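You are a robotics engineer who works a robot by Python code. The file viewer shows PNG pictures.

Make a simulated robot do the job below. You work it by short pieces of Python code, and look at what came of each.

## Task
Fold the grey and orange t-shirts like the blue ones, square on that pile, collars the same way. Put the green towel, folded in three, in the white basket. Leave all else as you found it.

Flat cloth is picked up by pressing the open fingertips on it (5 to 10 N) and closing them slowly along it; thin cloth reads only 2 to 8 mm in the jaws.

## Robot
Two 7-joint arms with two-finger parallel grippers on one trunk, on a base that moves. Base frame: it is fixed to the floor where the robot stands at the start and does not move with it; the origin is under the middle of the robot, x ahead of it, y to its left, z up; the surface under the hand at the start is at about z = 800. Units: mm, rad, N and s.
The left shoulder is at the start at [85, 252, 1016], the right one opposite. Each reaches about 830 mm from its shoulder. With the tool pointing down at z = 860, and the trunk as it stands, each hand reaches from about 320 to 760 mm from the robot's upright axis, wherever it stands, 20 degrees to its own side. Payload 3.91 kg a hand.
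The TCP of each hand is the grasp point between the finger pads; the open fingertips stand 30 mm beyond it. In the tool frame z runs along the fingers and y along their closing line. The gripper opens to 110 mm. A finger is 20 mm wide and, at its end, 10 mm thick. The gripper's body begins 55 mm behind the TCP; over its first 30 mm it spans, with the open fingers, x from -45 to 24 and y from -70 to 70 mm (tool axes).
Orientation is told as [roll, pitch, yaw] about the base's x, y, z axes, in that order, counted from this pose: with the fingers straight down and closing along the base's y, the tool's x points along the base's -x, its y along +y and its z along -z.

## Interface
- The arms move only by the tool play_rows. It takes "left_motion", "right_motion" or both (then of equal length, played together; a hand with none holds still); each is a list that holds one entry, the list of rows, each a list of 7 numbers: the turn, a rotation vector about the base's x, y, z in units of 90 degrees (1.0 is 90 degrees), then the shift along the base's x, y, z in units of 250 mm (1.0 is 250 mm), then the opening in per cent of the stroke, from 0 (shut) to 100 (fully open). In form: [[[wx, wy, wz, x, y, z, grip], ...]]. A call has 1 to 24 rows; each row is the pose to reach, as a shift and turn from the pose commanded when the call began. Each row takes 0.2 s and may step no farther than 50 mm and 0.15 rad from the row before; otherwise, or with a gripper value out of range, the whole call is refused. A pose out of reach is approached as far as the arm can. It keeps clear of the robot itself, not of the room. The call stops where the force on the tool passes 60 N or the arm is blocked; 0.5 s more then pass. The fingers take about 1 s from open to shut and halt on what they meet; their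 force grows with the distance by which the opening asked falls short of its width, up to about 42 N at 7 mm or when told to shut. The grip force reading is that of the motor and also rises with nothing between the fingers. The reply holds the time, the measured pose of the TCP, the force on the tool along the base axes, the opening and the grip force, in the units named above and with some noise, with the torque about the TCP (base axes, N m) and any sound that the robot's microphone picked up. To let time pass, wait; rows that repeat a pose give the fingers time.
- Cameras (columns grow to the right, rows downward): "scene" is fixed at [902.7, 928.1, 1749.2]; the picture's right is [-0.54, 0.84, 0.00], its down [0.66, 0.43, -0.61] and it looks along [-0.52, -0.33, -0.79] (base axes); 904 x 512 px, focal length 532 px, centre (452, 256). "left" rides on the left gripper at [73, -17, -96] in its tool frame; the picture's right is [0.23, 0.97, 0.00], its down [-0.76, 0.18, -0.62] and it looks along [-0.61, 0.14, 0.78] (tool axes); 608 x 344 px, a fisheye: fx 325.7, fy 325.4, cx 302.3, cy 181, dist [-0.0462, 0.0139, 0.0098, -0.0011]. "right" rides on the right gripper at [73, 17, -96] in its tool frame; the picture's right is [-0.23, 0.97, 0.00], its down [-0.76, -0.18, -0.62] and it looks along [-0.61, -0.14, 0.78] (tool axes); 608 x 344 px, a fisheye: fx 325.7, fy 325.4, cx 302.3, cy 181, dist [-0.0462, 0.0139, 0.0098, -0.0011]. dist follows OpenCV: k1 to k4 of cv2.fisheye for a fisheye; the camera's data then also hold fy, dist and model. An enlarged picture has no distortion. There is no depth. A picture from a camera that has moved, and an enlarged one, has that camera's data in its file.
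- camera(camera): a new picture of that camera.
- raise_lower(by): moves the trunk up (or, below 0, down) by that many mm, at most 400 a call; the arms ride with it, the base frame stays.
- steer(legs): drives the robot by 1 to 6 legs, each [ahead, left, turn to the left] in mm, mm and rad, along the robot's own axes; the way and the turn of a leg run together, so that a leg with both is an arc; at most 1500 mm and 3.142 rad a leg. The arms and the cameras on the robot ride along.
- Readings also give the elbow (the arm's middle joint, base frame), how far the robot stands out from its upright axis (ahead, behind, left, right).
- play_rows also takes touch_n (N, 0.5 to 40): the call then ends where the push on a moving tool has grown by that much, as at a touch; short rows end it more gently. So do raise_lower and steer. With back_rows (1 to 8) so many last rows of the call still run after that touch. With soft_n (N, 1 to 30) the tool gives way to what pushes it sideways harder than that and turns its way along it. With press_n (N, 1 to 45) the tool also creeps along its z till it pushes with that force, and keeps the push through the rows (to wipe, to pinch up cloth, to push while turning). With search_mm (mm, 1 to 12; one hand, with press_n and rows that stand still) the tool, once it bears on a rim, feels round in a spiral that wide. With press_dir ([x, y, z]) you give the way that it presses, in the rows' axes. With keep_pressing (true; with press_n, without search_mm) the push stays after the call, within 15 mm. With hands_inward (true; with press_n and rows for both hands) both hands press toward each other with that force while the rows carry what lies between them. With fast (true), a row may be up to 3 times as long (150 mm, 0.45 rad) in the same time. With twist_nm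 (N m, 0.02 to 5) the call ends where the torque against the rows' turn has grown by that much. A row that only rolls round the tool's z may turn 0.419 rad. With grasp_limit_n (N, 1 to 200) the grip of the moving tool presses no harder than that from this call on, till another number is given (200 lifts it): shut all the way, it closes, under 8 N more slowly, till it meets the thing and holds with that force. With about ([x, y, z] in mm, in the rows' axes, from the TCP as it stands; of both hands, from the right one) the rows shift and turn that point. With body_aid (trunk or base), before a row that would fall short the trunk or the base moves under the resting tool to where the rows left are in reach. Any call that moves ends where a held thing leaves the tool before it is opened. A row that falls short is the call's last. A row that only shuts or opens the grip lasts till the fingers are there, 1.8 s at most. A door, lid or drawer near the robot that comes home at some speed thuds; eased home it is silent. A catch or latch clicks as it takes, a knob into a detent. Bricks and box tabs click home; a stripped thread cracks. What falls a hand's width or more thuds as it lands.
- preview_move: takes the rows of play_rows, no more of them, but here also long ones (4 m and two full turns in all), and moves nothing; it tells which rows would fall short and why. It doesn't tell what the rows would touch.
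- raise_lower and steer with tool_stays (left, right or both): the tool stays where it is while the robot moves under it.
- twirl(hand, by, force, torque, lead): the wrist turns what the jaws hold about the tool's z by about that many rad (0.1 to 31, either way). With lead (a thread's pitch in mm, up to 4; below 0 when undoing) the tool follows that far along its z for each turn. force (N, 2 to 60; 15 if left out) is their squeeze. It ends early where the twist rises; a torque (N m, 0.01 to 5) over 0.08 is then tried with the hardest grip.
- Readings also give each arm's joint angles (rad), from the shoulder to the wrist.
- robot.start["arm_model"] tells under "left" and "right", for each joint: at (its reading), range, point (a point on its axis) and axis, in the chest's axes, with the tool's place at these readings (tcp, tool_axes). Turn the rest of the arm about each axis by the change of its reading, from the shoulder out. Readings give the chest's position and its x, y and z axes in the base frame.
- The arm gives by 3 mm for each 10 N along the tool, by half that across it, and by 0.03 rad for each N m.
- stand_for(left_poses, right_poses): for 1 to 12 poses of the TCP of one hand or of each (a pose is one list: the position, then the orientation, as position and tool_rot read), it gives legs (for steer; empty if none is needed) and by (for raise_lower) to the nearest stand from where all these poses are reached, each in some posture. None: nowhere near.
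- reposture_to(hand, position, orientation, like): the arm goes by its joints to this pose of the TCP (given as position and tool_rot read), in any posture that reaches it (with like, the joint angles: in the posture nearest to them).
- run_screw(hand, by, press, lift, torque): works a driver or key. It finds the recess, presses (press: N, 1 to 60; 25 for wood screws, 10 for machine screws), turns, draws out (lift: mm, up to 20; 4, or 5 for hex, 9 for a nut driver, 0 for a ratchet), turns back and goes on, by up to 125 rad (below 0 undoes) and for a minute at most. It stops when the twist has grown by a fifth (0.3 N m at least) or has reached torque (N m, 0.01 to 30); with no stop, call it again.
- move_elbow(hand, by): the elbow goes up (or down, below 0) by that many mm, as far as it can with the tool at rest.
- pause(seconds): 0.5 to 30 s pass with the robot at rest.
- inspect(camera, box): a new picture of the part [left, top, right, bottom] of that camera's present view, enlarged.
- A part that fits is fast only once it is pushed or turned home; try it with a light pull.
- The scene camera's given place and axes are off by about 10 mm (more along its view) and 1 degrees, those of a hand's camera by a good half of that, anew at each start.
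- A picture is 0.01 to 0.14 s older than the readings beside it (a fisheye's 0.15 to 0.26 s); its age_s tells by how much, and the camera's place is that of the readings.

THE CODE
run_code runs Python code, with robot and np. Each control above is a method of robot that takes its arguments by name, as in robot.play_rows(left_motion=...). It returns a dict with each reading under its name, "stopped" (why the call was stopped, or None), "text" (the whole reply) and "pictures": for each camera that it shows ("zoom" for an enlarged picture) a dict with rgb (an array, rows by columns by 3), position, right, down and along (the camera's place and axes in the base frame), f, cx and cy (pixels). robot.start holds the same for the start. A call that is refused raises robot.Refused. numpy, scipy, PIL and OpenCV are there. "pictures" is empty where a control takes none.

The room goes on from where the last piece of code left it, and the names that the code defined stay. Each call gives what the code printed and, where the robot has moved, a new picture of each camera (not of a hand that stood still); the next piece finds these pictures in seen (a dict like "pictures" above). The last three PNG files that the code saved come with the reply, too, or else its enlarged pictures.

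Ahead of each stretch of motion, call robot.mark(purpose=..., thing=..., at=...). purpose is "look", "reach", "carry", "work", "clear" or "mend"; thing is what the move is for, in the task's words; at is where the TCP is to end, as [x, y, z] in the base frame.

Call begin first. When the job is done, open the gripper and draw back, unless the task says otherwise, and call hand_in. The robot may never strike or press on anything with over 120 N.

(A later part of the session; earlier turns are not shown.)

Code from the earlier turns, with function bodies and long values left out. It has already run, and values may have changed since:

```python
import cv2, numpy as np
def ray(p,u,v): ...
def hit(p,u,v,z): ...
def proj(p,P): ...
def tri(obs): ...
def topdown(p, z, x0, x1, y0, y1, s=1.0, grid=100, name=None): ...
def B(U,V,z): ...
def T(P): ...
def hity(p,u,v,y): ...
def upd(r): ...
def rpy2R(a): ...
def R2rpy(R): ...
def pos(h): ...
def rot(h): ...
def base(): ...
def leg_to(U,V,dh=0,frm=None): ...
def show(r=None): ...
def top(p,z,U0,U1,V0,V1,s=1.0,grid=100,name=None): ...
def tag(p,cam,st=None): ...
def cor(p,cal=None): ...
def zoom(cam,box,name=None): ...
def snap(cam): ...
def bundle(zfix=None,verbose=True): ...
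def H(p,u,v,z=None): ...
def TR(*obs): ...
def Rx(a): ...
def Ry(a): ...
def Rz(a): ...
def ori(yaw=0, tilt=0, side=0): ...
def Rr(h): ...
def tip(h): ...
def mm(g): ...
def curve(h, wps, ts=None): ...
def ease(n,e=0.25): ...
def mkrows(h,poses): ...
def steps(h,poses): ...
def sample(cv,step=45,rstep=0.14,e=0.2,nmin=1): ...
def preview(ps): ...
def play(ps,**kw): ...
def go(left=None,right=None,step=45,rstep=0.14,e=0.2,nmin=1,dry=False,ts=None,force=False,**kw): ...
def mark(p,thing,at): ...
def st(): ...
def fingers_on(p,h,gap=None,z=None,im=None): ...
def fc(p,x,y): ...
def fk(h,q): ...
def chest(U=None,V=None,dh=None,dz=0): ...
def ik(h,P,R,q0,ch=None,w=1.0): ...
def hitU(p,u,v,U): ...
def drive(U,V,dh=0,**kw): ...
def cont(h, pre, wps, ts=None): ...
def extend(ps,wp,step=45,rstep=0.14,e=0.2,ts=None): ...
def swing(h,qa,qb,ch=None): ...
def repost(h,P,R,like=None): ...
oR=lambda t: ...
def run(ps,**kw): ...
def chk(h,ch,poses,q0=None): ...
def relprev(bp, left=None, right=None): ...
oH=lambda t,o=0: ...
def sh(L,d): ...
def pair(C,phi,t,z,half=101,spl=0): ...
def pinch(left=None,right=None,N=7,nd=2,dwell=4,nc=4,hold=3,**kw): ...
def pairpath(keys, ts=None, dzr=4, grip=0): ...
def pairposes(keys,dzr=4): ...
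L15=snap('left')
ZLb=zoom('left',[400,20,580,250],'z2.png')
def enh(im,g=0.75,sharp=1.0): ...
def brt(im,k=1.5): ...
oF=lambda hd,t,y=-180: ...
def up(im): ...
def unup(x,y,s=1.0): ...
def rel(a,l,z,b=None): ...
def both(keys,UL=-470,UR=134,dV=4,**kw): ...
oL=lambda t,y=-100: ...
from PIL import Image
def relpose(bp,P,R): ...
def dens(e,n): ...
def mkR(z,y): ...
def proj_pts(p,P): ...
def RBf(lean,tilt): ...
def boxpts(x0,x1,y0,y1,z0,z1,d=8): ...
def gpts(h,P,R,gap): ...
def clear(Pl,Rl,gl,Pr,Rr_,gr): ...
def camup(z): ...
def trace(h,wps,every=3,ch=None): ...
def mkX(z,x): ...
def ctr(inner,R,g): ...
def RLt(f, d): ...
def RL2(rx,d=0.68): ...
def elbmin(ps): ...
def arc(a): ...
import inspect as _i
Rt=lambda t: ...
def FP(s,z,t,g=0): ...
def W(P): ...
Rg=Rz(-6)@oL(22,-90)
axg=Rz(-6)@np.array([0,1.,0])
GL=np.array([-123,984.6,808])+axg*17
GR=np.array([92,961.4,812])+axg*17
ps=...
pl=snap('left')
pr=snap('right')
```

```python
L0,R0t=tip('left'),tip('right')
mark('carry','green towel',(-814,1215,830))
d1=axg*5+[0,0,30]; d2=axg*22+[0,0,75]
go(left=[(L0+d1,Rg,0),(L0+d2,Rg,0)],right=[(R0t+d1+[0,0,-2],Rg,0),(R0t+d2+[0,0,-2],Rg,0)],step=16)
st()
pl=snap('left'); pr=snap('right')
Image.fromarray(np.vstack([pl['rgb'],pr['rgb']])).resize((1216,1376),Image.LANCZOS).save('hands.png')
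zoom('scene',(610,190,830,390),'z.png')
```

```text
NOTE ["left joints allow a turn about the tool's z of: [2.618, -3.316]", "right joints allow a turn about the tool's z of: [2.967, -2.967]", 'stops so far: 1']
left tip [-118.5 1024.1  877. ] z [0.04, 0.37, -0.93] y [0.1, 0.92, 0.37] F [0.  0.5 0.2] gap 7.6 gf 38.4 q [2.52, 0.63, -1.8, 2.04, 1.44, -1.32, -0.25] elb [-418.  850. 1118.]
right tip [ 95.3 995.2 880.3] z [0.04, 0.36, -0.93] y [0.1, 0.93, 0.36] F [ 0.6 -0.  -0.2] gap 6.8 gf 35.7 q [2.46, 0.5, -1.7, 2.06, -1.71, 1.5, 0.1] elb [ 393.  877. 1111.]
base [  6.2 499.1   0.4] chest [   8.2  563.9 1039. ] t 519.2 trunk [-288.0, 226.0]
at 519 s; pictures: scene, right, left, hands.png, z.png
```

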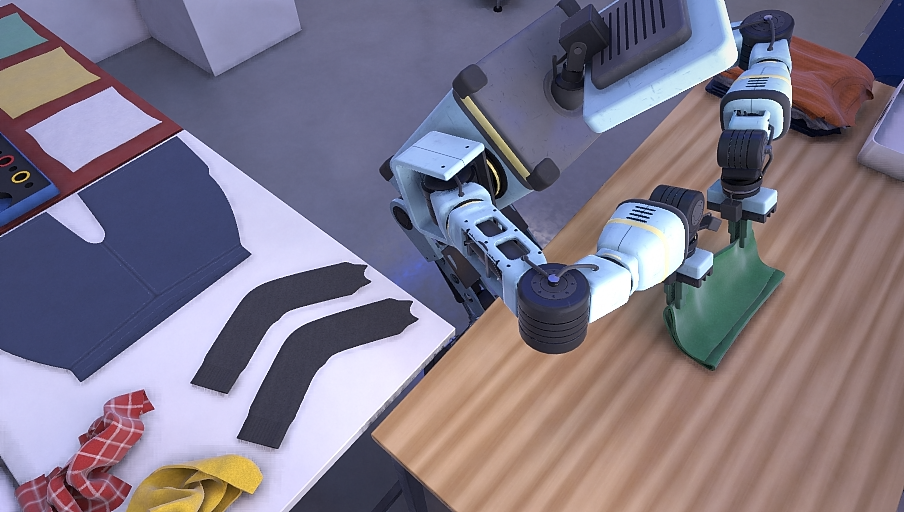

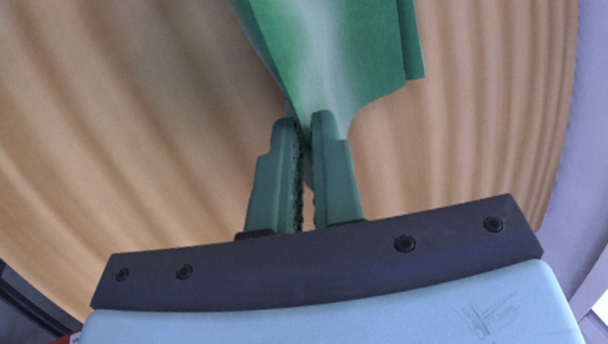

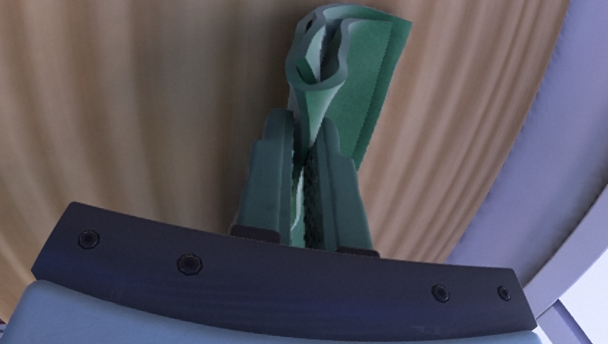

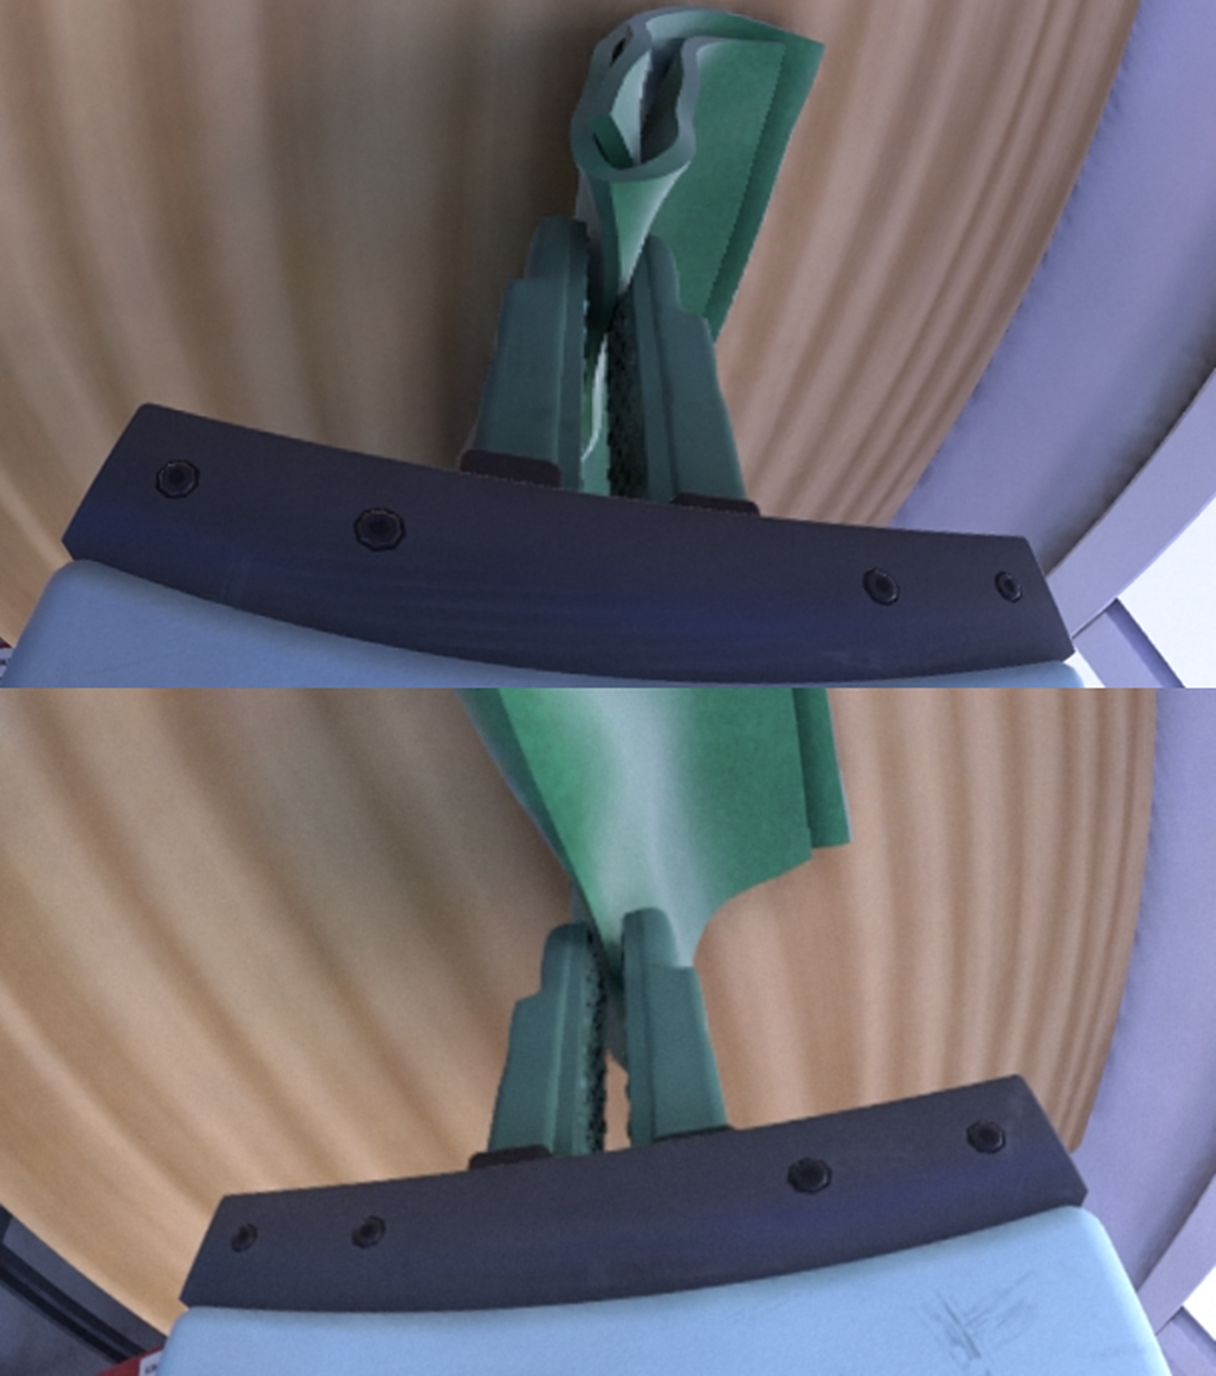

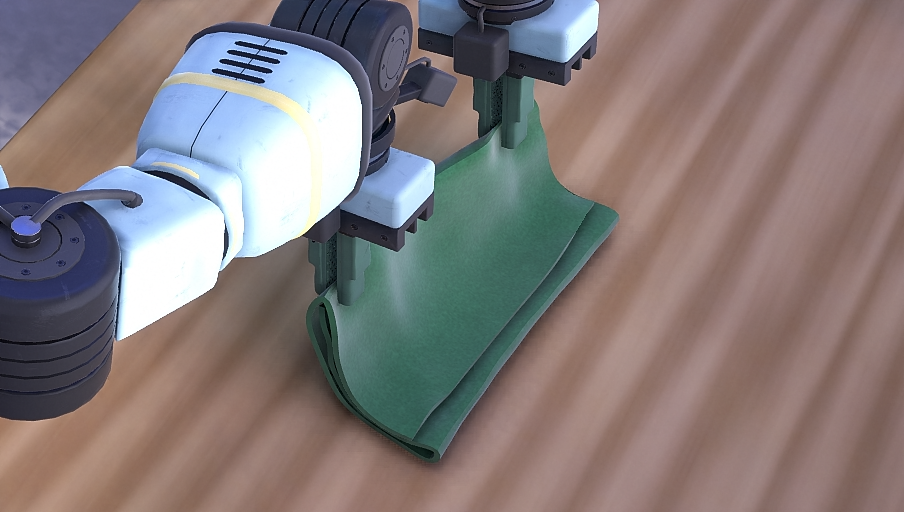

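```python
def PP(U,V,z,t,yaw=0,half=108.4,g=0):
    n=Rz(yaw)@np.array([1.,0,0]); R=Rz(yaw)@oL(t,-90)
    return (np.array([U,V,z])-half*n,R,g),(np.array([U,V,z+3.5])+half*n,R,g)
print(np.linalg.norm((tip('left')-tip('right'))[:2]))
keys=[(-7,1055,925,21,-6),(-3,1105,968,20,-4),(2,1150,1030,22,-1),(6,1185,1085,26,0.4)]
Lk=[PP(*k)[0] for k in keys]; Rk=[PP(*k)[1] for k in keys]
ps=go(left=Lk,right=Rk,step=24,dry=True); print(elbmin(ps))
run(ps); st()
pl=snap('left'); pr=snap('right')
Image.fromarray(np.vstack([pl['rgb'],pr['rgb']])).resize((1216,1376),Image.LANCZOS).save('hands.png')
zoom('scene',(680,150,904,390),'z.png')
```

```text
215.77394786196294
rows 16 every row is in reach
{'left': 1119, 'right': 1112}
NOTE ["left joints allow a turn about the tool's z of: [2.094, -3.84]", "right joints allow a turn about the tool's z of: [3.665, -2.094]", 'stops so far: 1']
left tip [-102.9 1183.9 1084.5] z [-0.0, 0.44, -0.9] y [-0.01, 0.9, 0.44] F [-0.1  0.2 -0.1] gap 7.6 gf 37.3 q [2.68, 0.25, -1.66, 1.03, 1.66, -1.53, -0.78] elb [-297.  868. 1186.]
right tip [ 115.2 1185.6 1088. ] z [-0.01, 0.44, -0.9] y [-0.01, 0.9, 0.44] F [ 0.9  0.  -0.3] gap 6.5 gf 35.3 q [2.64, 0.25, -1.56, 1.03, -1.57, 1.58, -0.8] elb [ 312.  876. 1175.]
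base [  6.2 499.1   0.4] chest [   8.3  564.1 1038.3] t 523.0 trunk [-288.0, 226.0]
at 524 s; pictures: scene, right, left, hands.png, z.png
```

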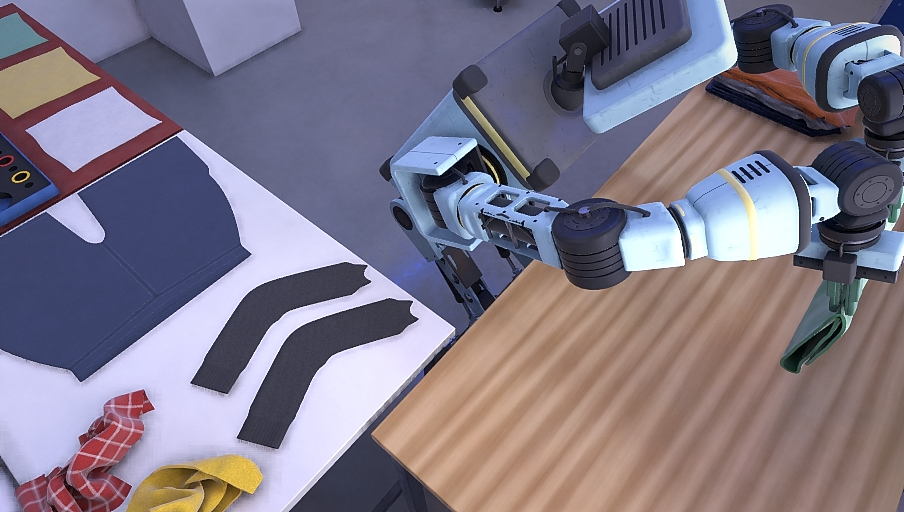

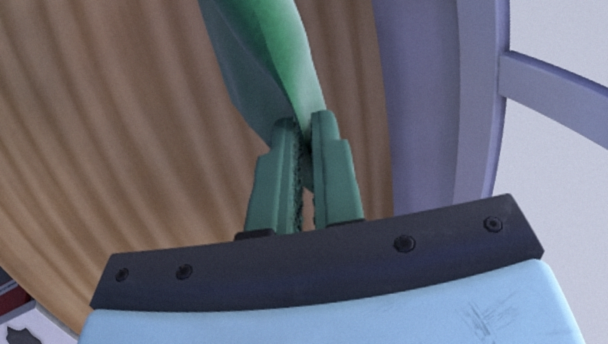

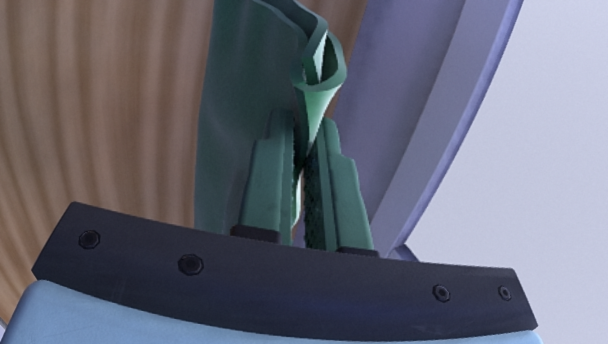

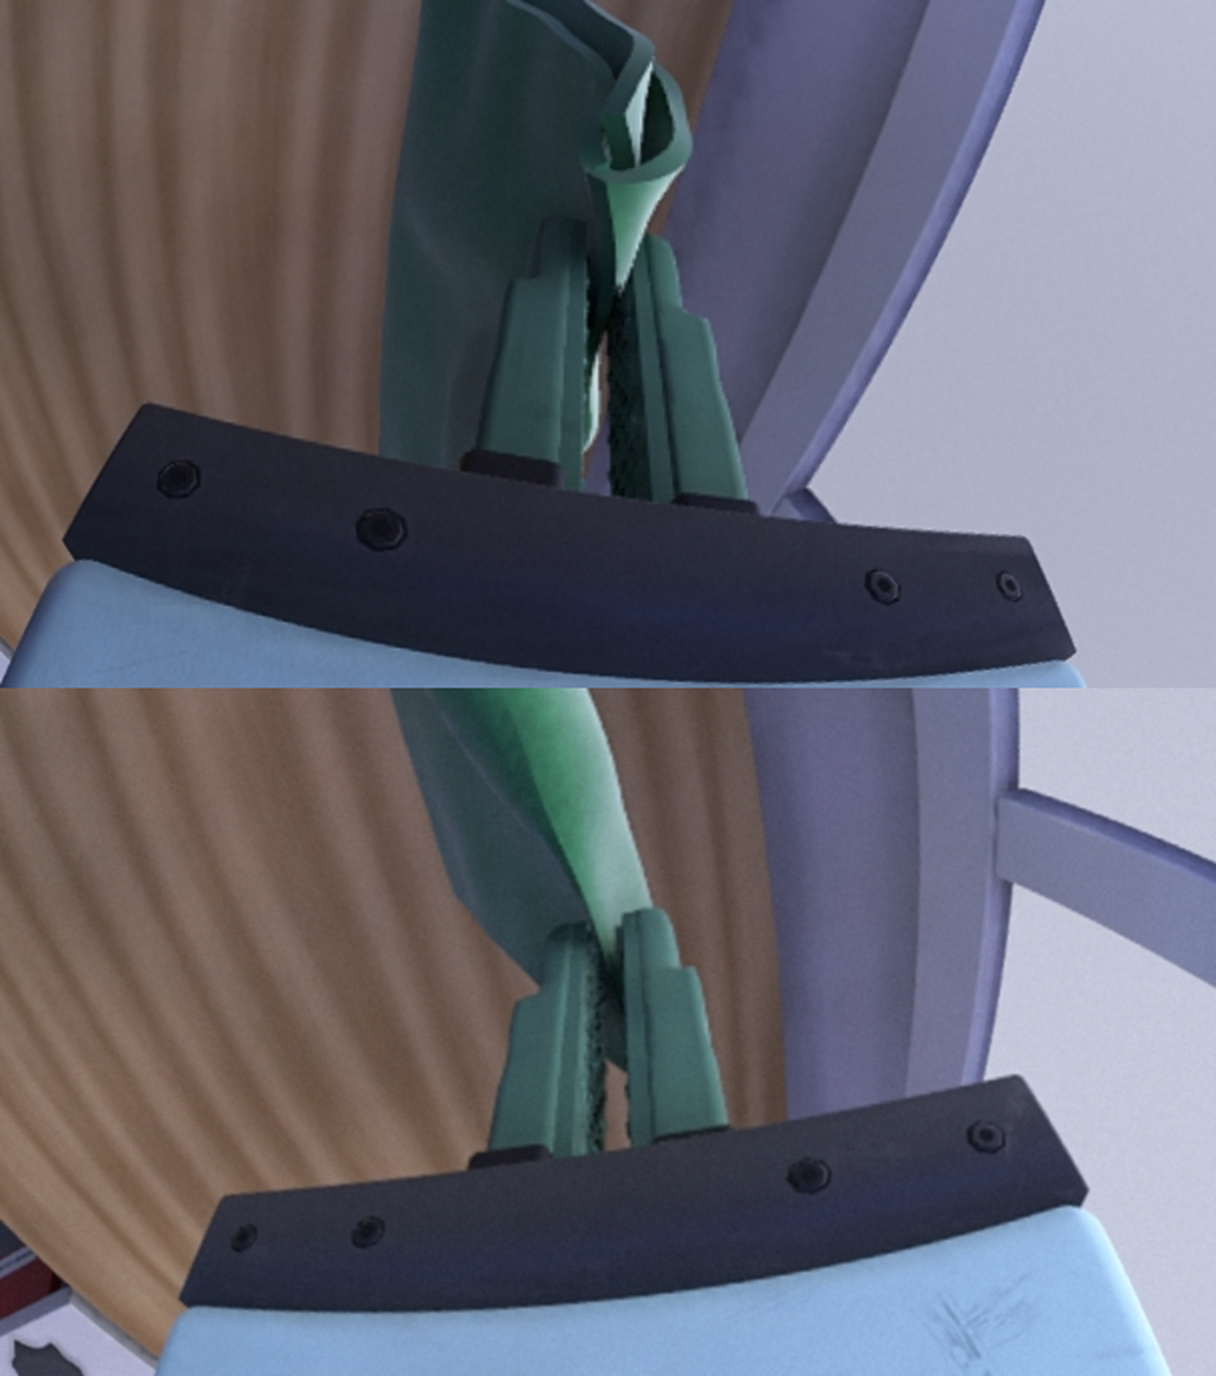

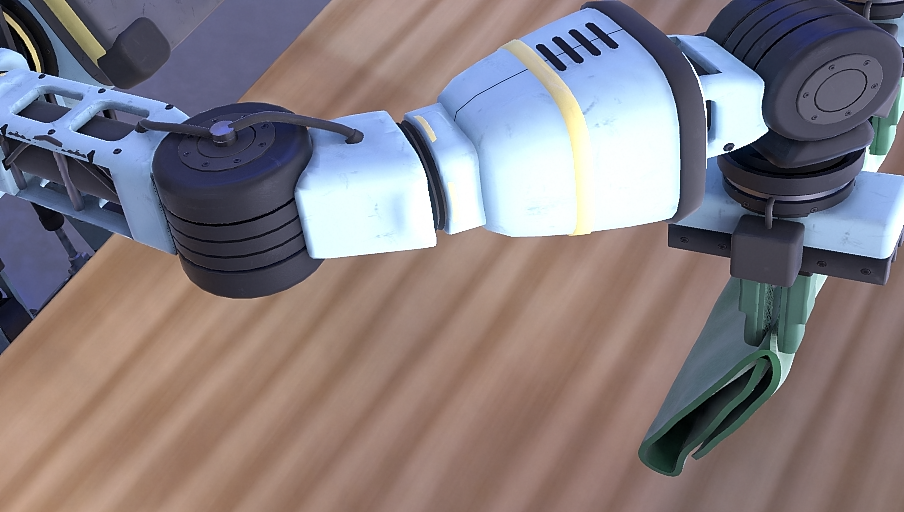

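```python
def repose(p,h,P,R):
    q=dict(cor(p)); R0_=Rr(h); P0=tip(h)
    o={}
    for k in('right','down','along'): o[k]=B(*(R@R0_.T@T(q[k])))
    o['position']=B(*(np.array(P)+R@R0_.T@(T(q['position'])-P0)))
    q.update(o); return q
qL=repose(pl,'left',(-105.5,1109.1,829.7),Rt(-30)); qR=repose(pr,'right',(118.1,1082.8,832.5),Rt(-30))
def tri2(obs):
    A_=np.zeros((3,3)); b_=np.zeros(3); rs=[]
    for p,u,v in obs:
        d=ray(p,u,v); d=d[1] if isinstance(d,tuple) else d
        d=d/np.linalg.norm(d); M=np.eye(3)-np.outer(d,d); A_+=M; b_+=M@np.array(p['position']); rs.append((M,np.array(p['position'])))
    X=np.linalg.solve(A_,b_); return T(X).round(),[round(float(np.linalg.norm(M@(X-o))),1) for M,o in rs]
print('plate corner',tri2([(qL,22,240),(qR,45,207)]))
print('vent',tri2([(qL,42,82),(qR,48,42)]))
```

```text
plate corner (array([136., 736., 934.]), [2.7, 2.7])
vent (array([-49., 681., 807.]), [1.3, 1.3])
at 524 s; pictures: none, as the robot has not moved
```

```python
drive(-815,540,0.0); st()
pl=snap('left'); pr=snap('right')
Image.fromarray(np.vstack([pl['rgb'],pr['rgb']])).resize((1216,1376),Image.LANCZOS).save('hands.png')
zoom('scene',(680,0,904,230),'z.png')
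```

```text
NOTE ['stops so far: 2', "stopped in leg 1: the robot was blocked (the scanner: something stands in the base's way); the commanded pose is now the measured one"]
STOPPED stopped in leg 1: the robot was blocked (the scanner: something stands in the base's way); the commanded pose is now the measured one
left tip [-883.2 1220.6 1084.3] z [-0.0, 0.44, -0.9] y [-0.01, 0.9, 0.44] F [ 0.2  0.3 -0.1] gap 7.6 gf 38.1 q [2.68, 0.25, -1.66, 1.03, 1.66, -1.53, -0.78] elb [-1076.   905.  1186.]
right tip [-665.5 1223.  1088.8] z [-0.01, 0.44, -0.9] y [-0.01, 0.9, 0.44] F [ 0.7  0.1 -0.4] gap 6.5 gf 36.4 q [2.64, 0.25, -1.56, 1.03, -1.57, 1.58, -0.8] elb [-468.  914. 1176.]
base [-769.   535.5    0.1] chest [-770.6  601.3 1038.1] t 535.4 trunk [-288.0, 227.0]
at 535 s; pictures: scene, right, left, hands.png, z.png
```

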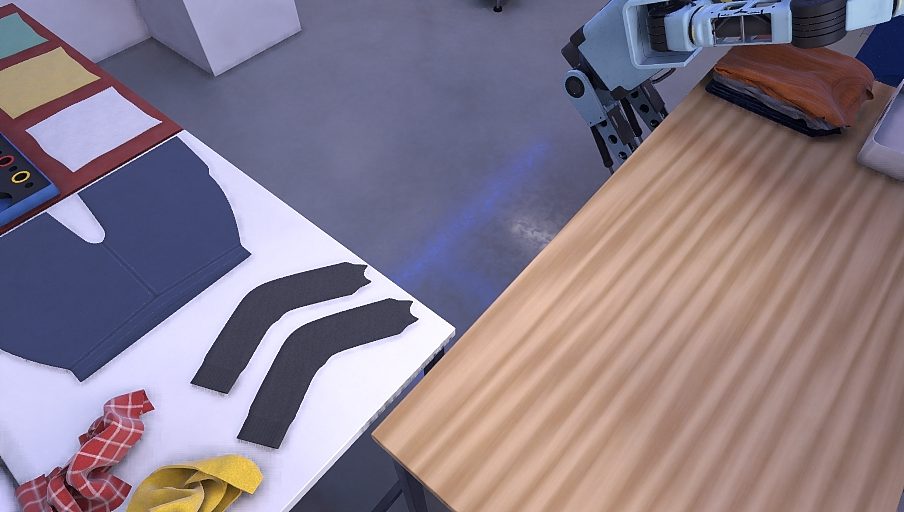

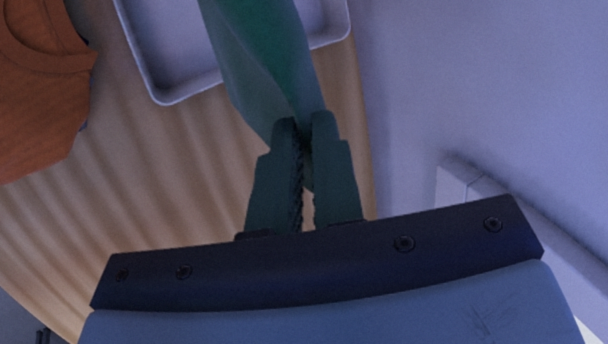

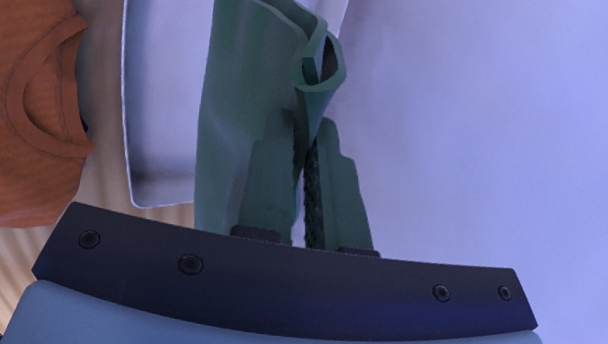

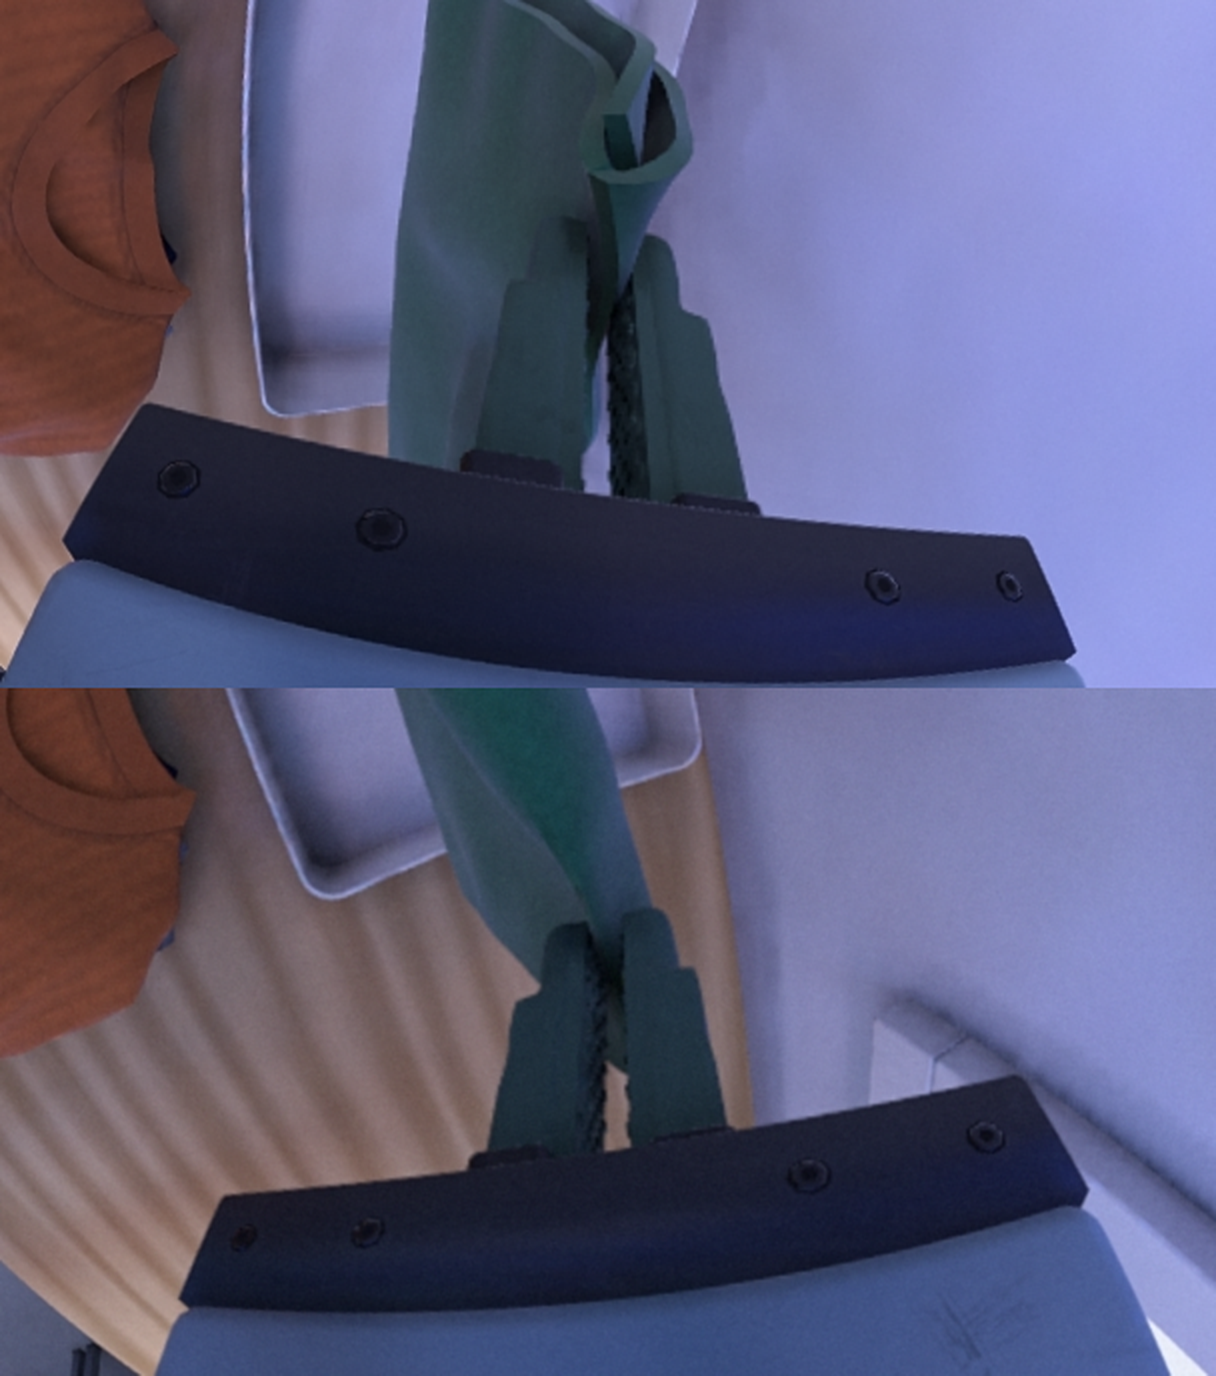

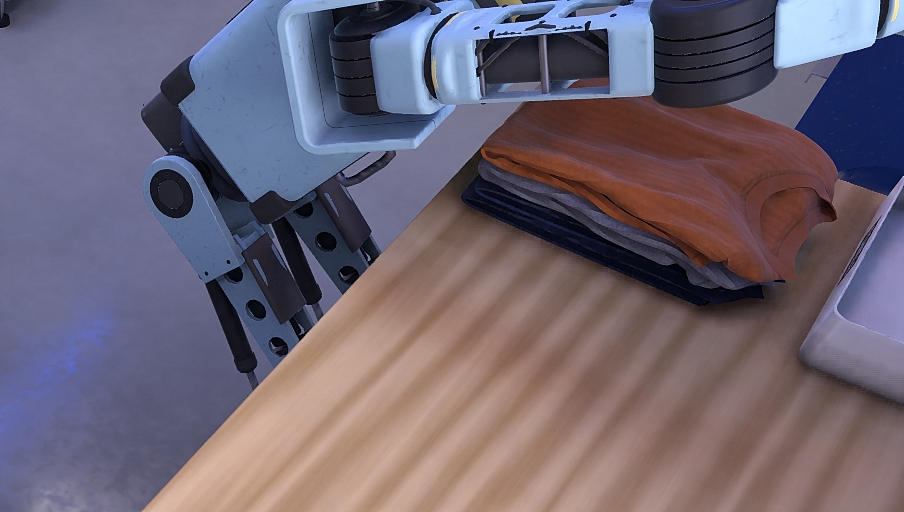

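```python
X,res=TR((pl,270/2,411/2),(pr,320/2,(895-688)/2)); print('near right rim',X.round(),res)
zr=X[2]
for nm,p,(u,v) in(('farR',pr,(695,757-688)),('Redge',pr,(440,851-688)),('Redge2',pr,(625,786-688)),('nearR',pr,(229,2)),('farR2',pr,(694,2)),('nearL1',pl,(244,200)),('nearL2',pl,(251,2)),('farL',pl,(695,2)),('farL2',pl,(677,72)),('RedgeL',pl,(385,406))):
    print(nm,H(p,u/2,v/2,zr).round())
top(cor(pl),zr,-1050,-560,1050,1450,1.8,50,'tl.png'); top(cor(pr),zr,-1050,-560,1050,1450,1.8,50,'tr.png')
zoom('right',(90,0,380,130),'zr.png')
```

```text
near right rim [-649. 1145.  878.] [1.3 1.3]
farR [-649. 1375.  878.]
Redge [-644. 1215.  878.]
Redge2 [-644. 1326.  878.]
nearR [-770. 1141.  878.]
farR2 [-690. 1383.  878.]
nearL1 [-799. 1139.  878.]
nearL2 [-902. 1140.  878.]
farL [-926. 1373.  878.]
farL2 [-881. 1375.  878.]
RedgeL [-639. 1224.  878.]
at 535 s; pictures: tl.png, tr.png, zr.png
```

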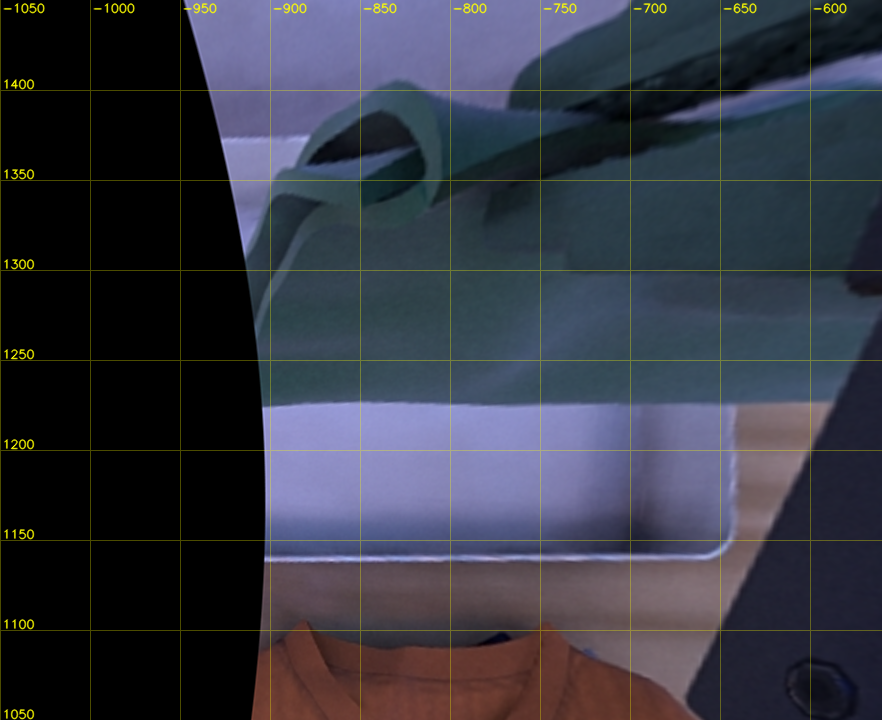

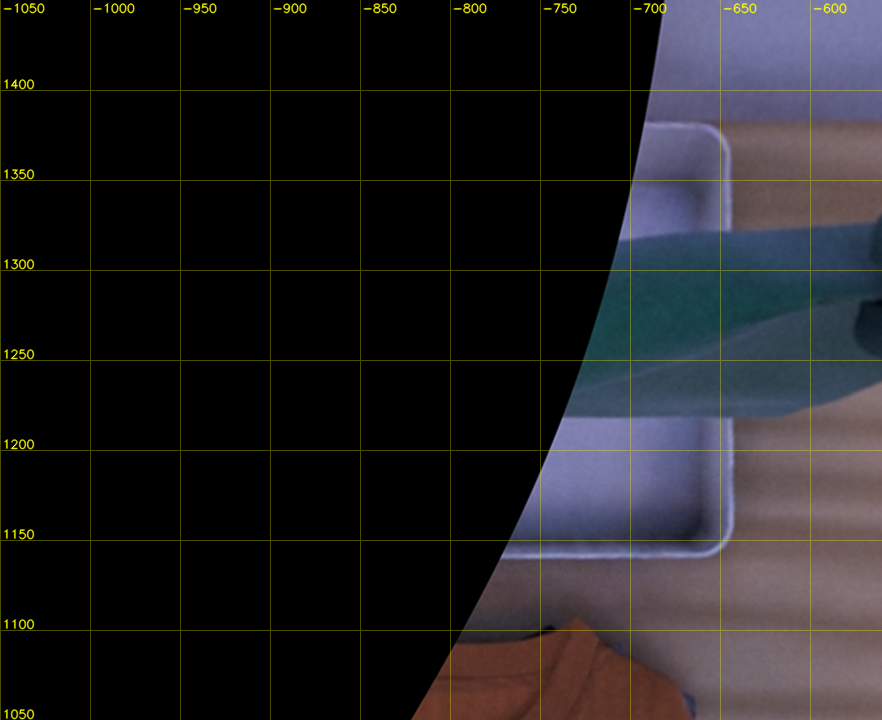

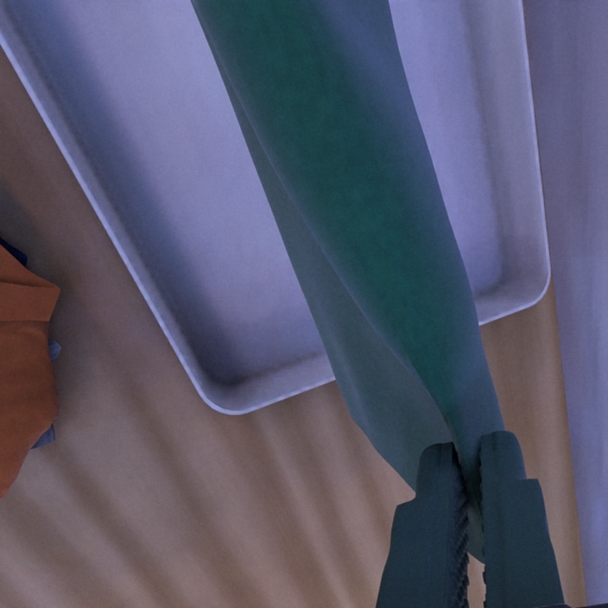

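```python
pz=zoom('scene',(824,70,904,190),'z.png')
cands=[]
for k,v in list(globals().items()):
    if isinstance(v,dict) and 'rgb' in v and v.get('cam') in('left','right') and 'Rt' in v:
        q=cor(v); X=B(-985,1145,880)-np.array(q['position']); zc=X@np.array(q['along'])
        if zc>50:
            ang=np.degrees(np.arctan2(X@np.array(q['right']),zc)),np.degrees(np.arctan2(X@np.array(q['down']),zc))
            if abs(ang[0])<50 and -29<ang[1]<12: cands.append((k,T(q['position']).round(),np.round(ang),round(np.linalg.norm(X))))
for c_ in cands: print(c_)
```

```text
('L15', array([-1031.,   662.,  1098.]), array([ 41., -22.]), 532)
('ZL15', array([-1031.,   662.,  1098.]), array([ 41., -22.]), 532)
('ZLb', array([-1031.,   662.,  1098.]), array([ 41., -22.]), 532)
at 535 s; pictures: z.png
```

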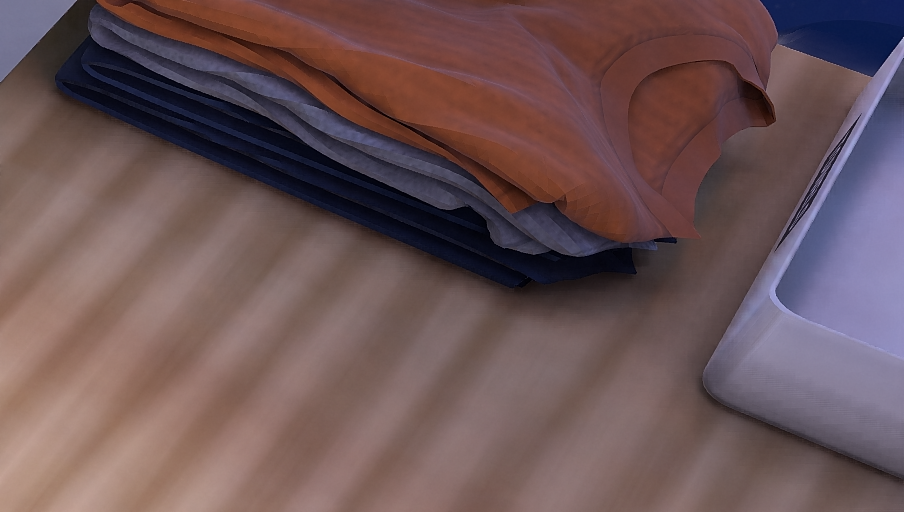

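```python
print('rim near-right',H(pz,771,298,880).round(),'foot near-right',H(pz,706,392,799).round(),'foot right',H(pz,900,474,799).round())
print('foot left end?',H(pz,850,112,799).round(),H(pz,866,82,820).round(),'rim at border',H(pz,903,48,880).round())
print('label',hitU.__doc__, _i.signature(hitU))
def hitV(p,u,v,V):
    q=cor(p); o=T(q['position']); d=T(ray(q,u,v)); return o+d*(V-o[1])/d[1]
print('label ends',hitV(pz,779,246,1139).round(),hitV(pz,858,118,1139).round())
for k in('L15','ZL15','ZLb'): print(k,globals()[k]['rgb'].shape,globals()[k].get('model'))
Image.fromarray(L15['rgb']).resize((1216,688),Image.LANCZOS).save('l15.png'); Image.fromarray(ZLb['rgb']).save('zlb.png')
```

```text
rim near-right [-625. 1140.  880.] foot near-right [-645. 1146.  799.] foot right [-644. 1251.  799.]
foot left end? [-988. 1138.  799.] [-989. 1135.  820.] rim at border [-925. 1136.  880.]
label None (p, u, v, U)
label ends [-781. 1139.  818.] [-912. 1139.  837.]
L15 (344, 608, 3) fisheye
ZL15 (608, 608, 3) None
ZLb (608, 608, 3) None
at 535 s; pictures: l15.png, zlb.png
```

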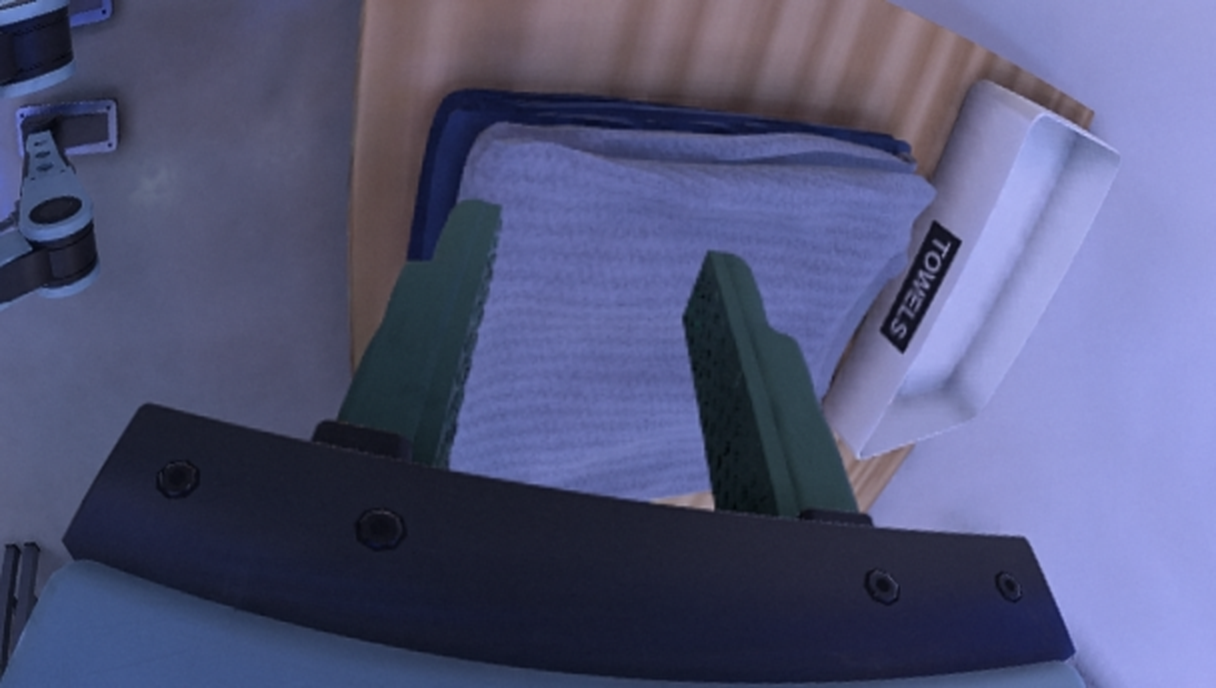

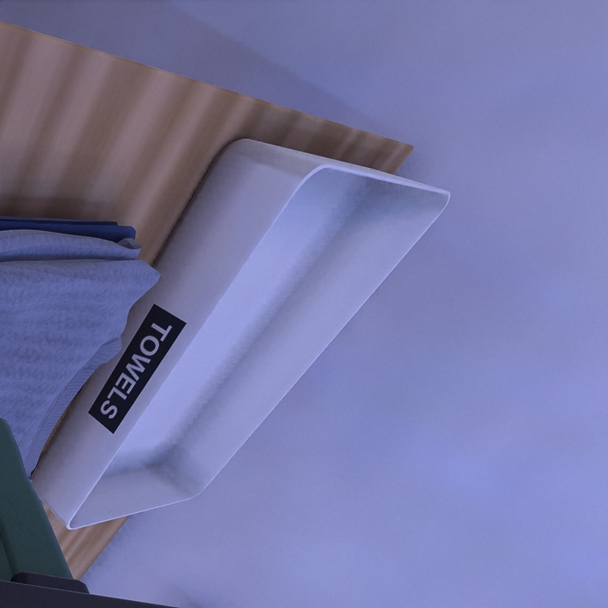

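```python
for z in(868,878):
    print(z,[ (nm,H(ZLb,u,v,z).round()[:2].tolist()) for nm,(u,v) in dict(NL=(322,167),FL=(450,195),NR=(70,528),FR=(198,497),Lmid=(390,177),Nmid=(200,327),Fmid=(320,355)).items()])
print('foot',[H(ZLb,u,v,799).round().tolist() for u,v in((243,139),(225,152),(170,235),(280,146))])
print('label',hitV(ZLb,171,313,1139).round(),hitV(ZLb,101,422,1139).round())
print(TR((ZLb,72,527),(pl,270/2,411/2),(pr,320/2,(895-688)/2),(pz,772,298)))
top(cor(ZLb),872,-1060,-580,1080,1450,1.8,50,'tl.png')
```

```text
868 [('NL', [-1015.0, 1126.0]), ('FL', [-1018.0, 1331.0]), ('NR', [-646.0, 1144.0]), ('FR', [-649.0, 1372.0]), ('Lmid', [-1019.0, 1218.0]), ('Nmid', [-895.0, 1118.0]), ('Fmid', [-862.0, 1356.0])]
878 [('NL', [-1016.0, 1106.0]), ('FL', [-1018.0, 1302.0]), ('NR', [-663.0, 1123.0]), ('FR', [-666.0, 1341.0]), ('Lmid', [-1020.0, 1194.0]), ('Nmid', [-901.0, 1098.0]), ('Fmid', [-869.0, 1326.0])]
foot [[-1015.0, 1139.0, 799.0], [-1005.0, 1128.0, 799.0], [-940.0, 1123.0, 799.0], [-1017.0, 1189.0, 799.0]]
label [-886. 1139.  829.] [-766. 1139.  832.]
(array([-645.3, 1144.6,  869.5]), array([2.9, 4. , 1.8, 2.5]))
at 535 s; pictures: tl.png
```

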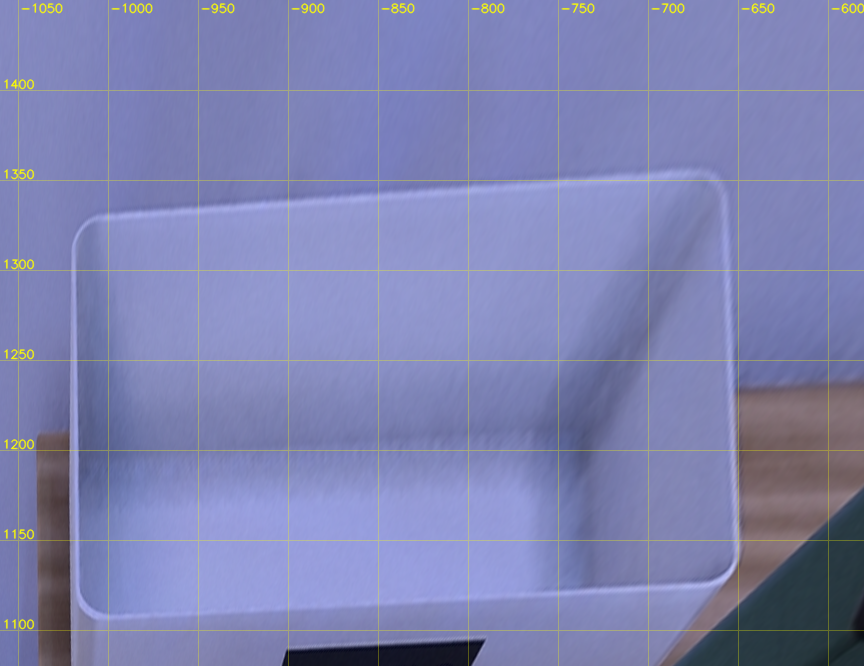

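```python
keys=[(-808,1285,1058,33),(-822,1320,995,37),(-822,1316,950,36),(-822,1292,921,34),(-822,1260,893,29),(-822,1224,854,20),(-822,1207,829,14)]
Lk=[PP(*k,half=109)[0] for k in keys]; Rk=[PP(*k,half=109)[1] for k in keys]
ps=go(left=Lk,right=Rk,step=20,dry=True); print(elbmin(ps))
for h in ps:
    worst=(1e9,)
    for P,R,g in ps[h]:
        G_=gpts(h,P,R,20)
        # height over pile, and over rim where near the walls
        m=(G_[:,1]<1112)&(G_[:,0]>-950)&(G_[:,0]<-660)
        a=(G_[m,2].min()-895) if m.any() else 999
        m=~((G_[:,1]>1152)&(G_[:,1]<1368)&(G_[:,0]>-1000)&(G_[:,0]<-655))
        b=(G_[m,2].min()-872) if m.any() else 999
        worst=min(worst,(min(a,b),a,b,P.round().tolist()))
    print(h,worst)
```

```text
rows 26 every row is in reach
{'left': 1074, 'right': 1060}
left (np.float64(22.540604041482993), np.float64(27.26333907794003), np.float64(22.540604041482993), [-931.0, 1207.0, 829.0])
right (np.float64(26.040604041482993), np.float64(30.76333907794003), np.float64(26.040604041482993), [-713.0, 1207.0, 832.0])
at 535 s; pictures: scene
```

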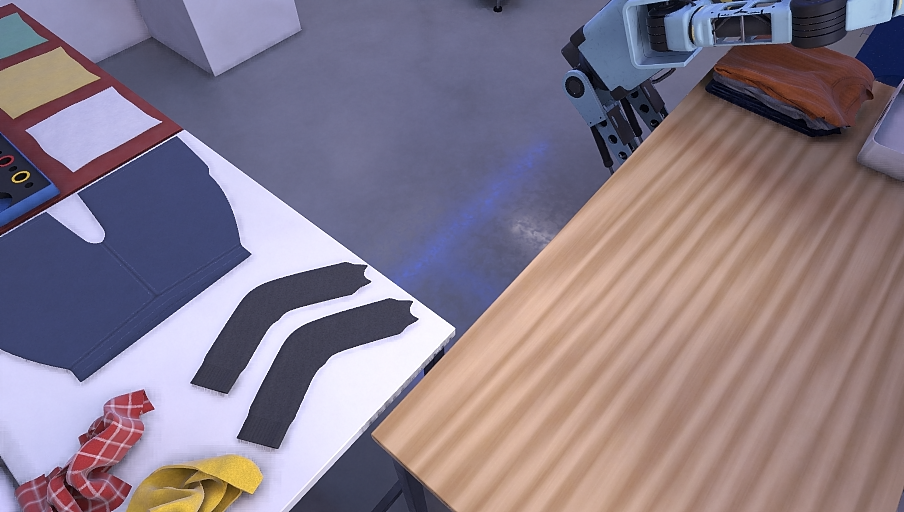

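```python
ps=go(left=Lk[:2]+[PP(-822,1320,962,37,half=109)[0]],right=Rk[:2]+[PP(-822,1320,962,37,half=109)[1]],step=20,dry=True)
run(ps); st()
pl=snap('left'); pr=snap('right')
Image.fromarray(np.vstack([pl['rgb'],pr['rgb']])).resize((1216,1376),Image.LANCZOS).save('hands.png')
zoom('scene',(784,40,904,200),'z.png')
```

```text
rows 13 every row is in reach
NOTE ["left joints allow a turn about the tool's z of: [2.094, -3.84]", "right joints allow a turn about the tool's z of: [3.84, -2.269]", 'stops so far: 2']
left tip [-930.7 1319.7  961.5] z [0.0, 0.6, -0.8] y [-0.0, 0.8, 0.6] F [ 0.3  0.2 -0.2] gap 7.2 gf 37.2 q [2.45, 0.31, -1.76, 1.01, 1.42, -1.13, -0.81] elb [-1100.   930.  1111.]
right tip [-712.6 1319.8  964.8] z [-0.0, 0.6, -0.8] y [0.0, 0.8, 0.6] F [ 0.6  0.1 -0.3] gap 6.5 gf 35.1 q [2.41, 0.08, -1.67, 0.82, -1.79, 1.21, -0.76] elb [-526.  944. 1103.]
base [-769.   535.5    0.1] chest [-770.6  601.3 1038.1] t 538.4 trunk [-288.0, 227.0]
at 539 s; pictures: scene, right, left, hands.png, z.png
```

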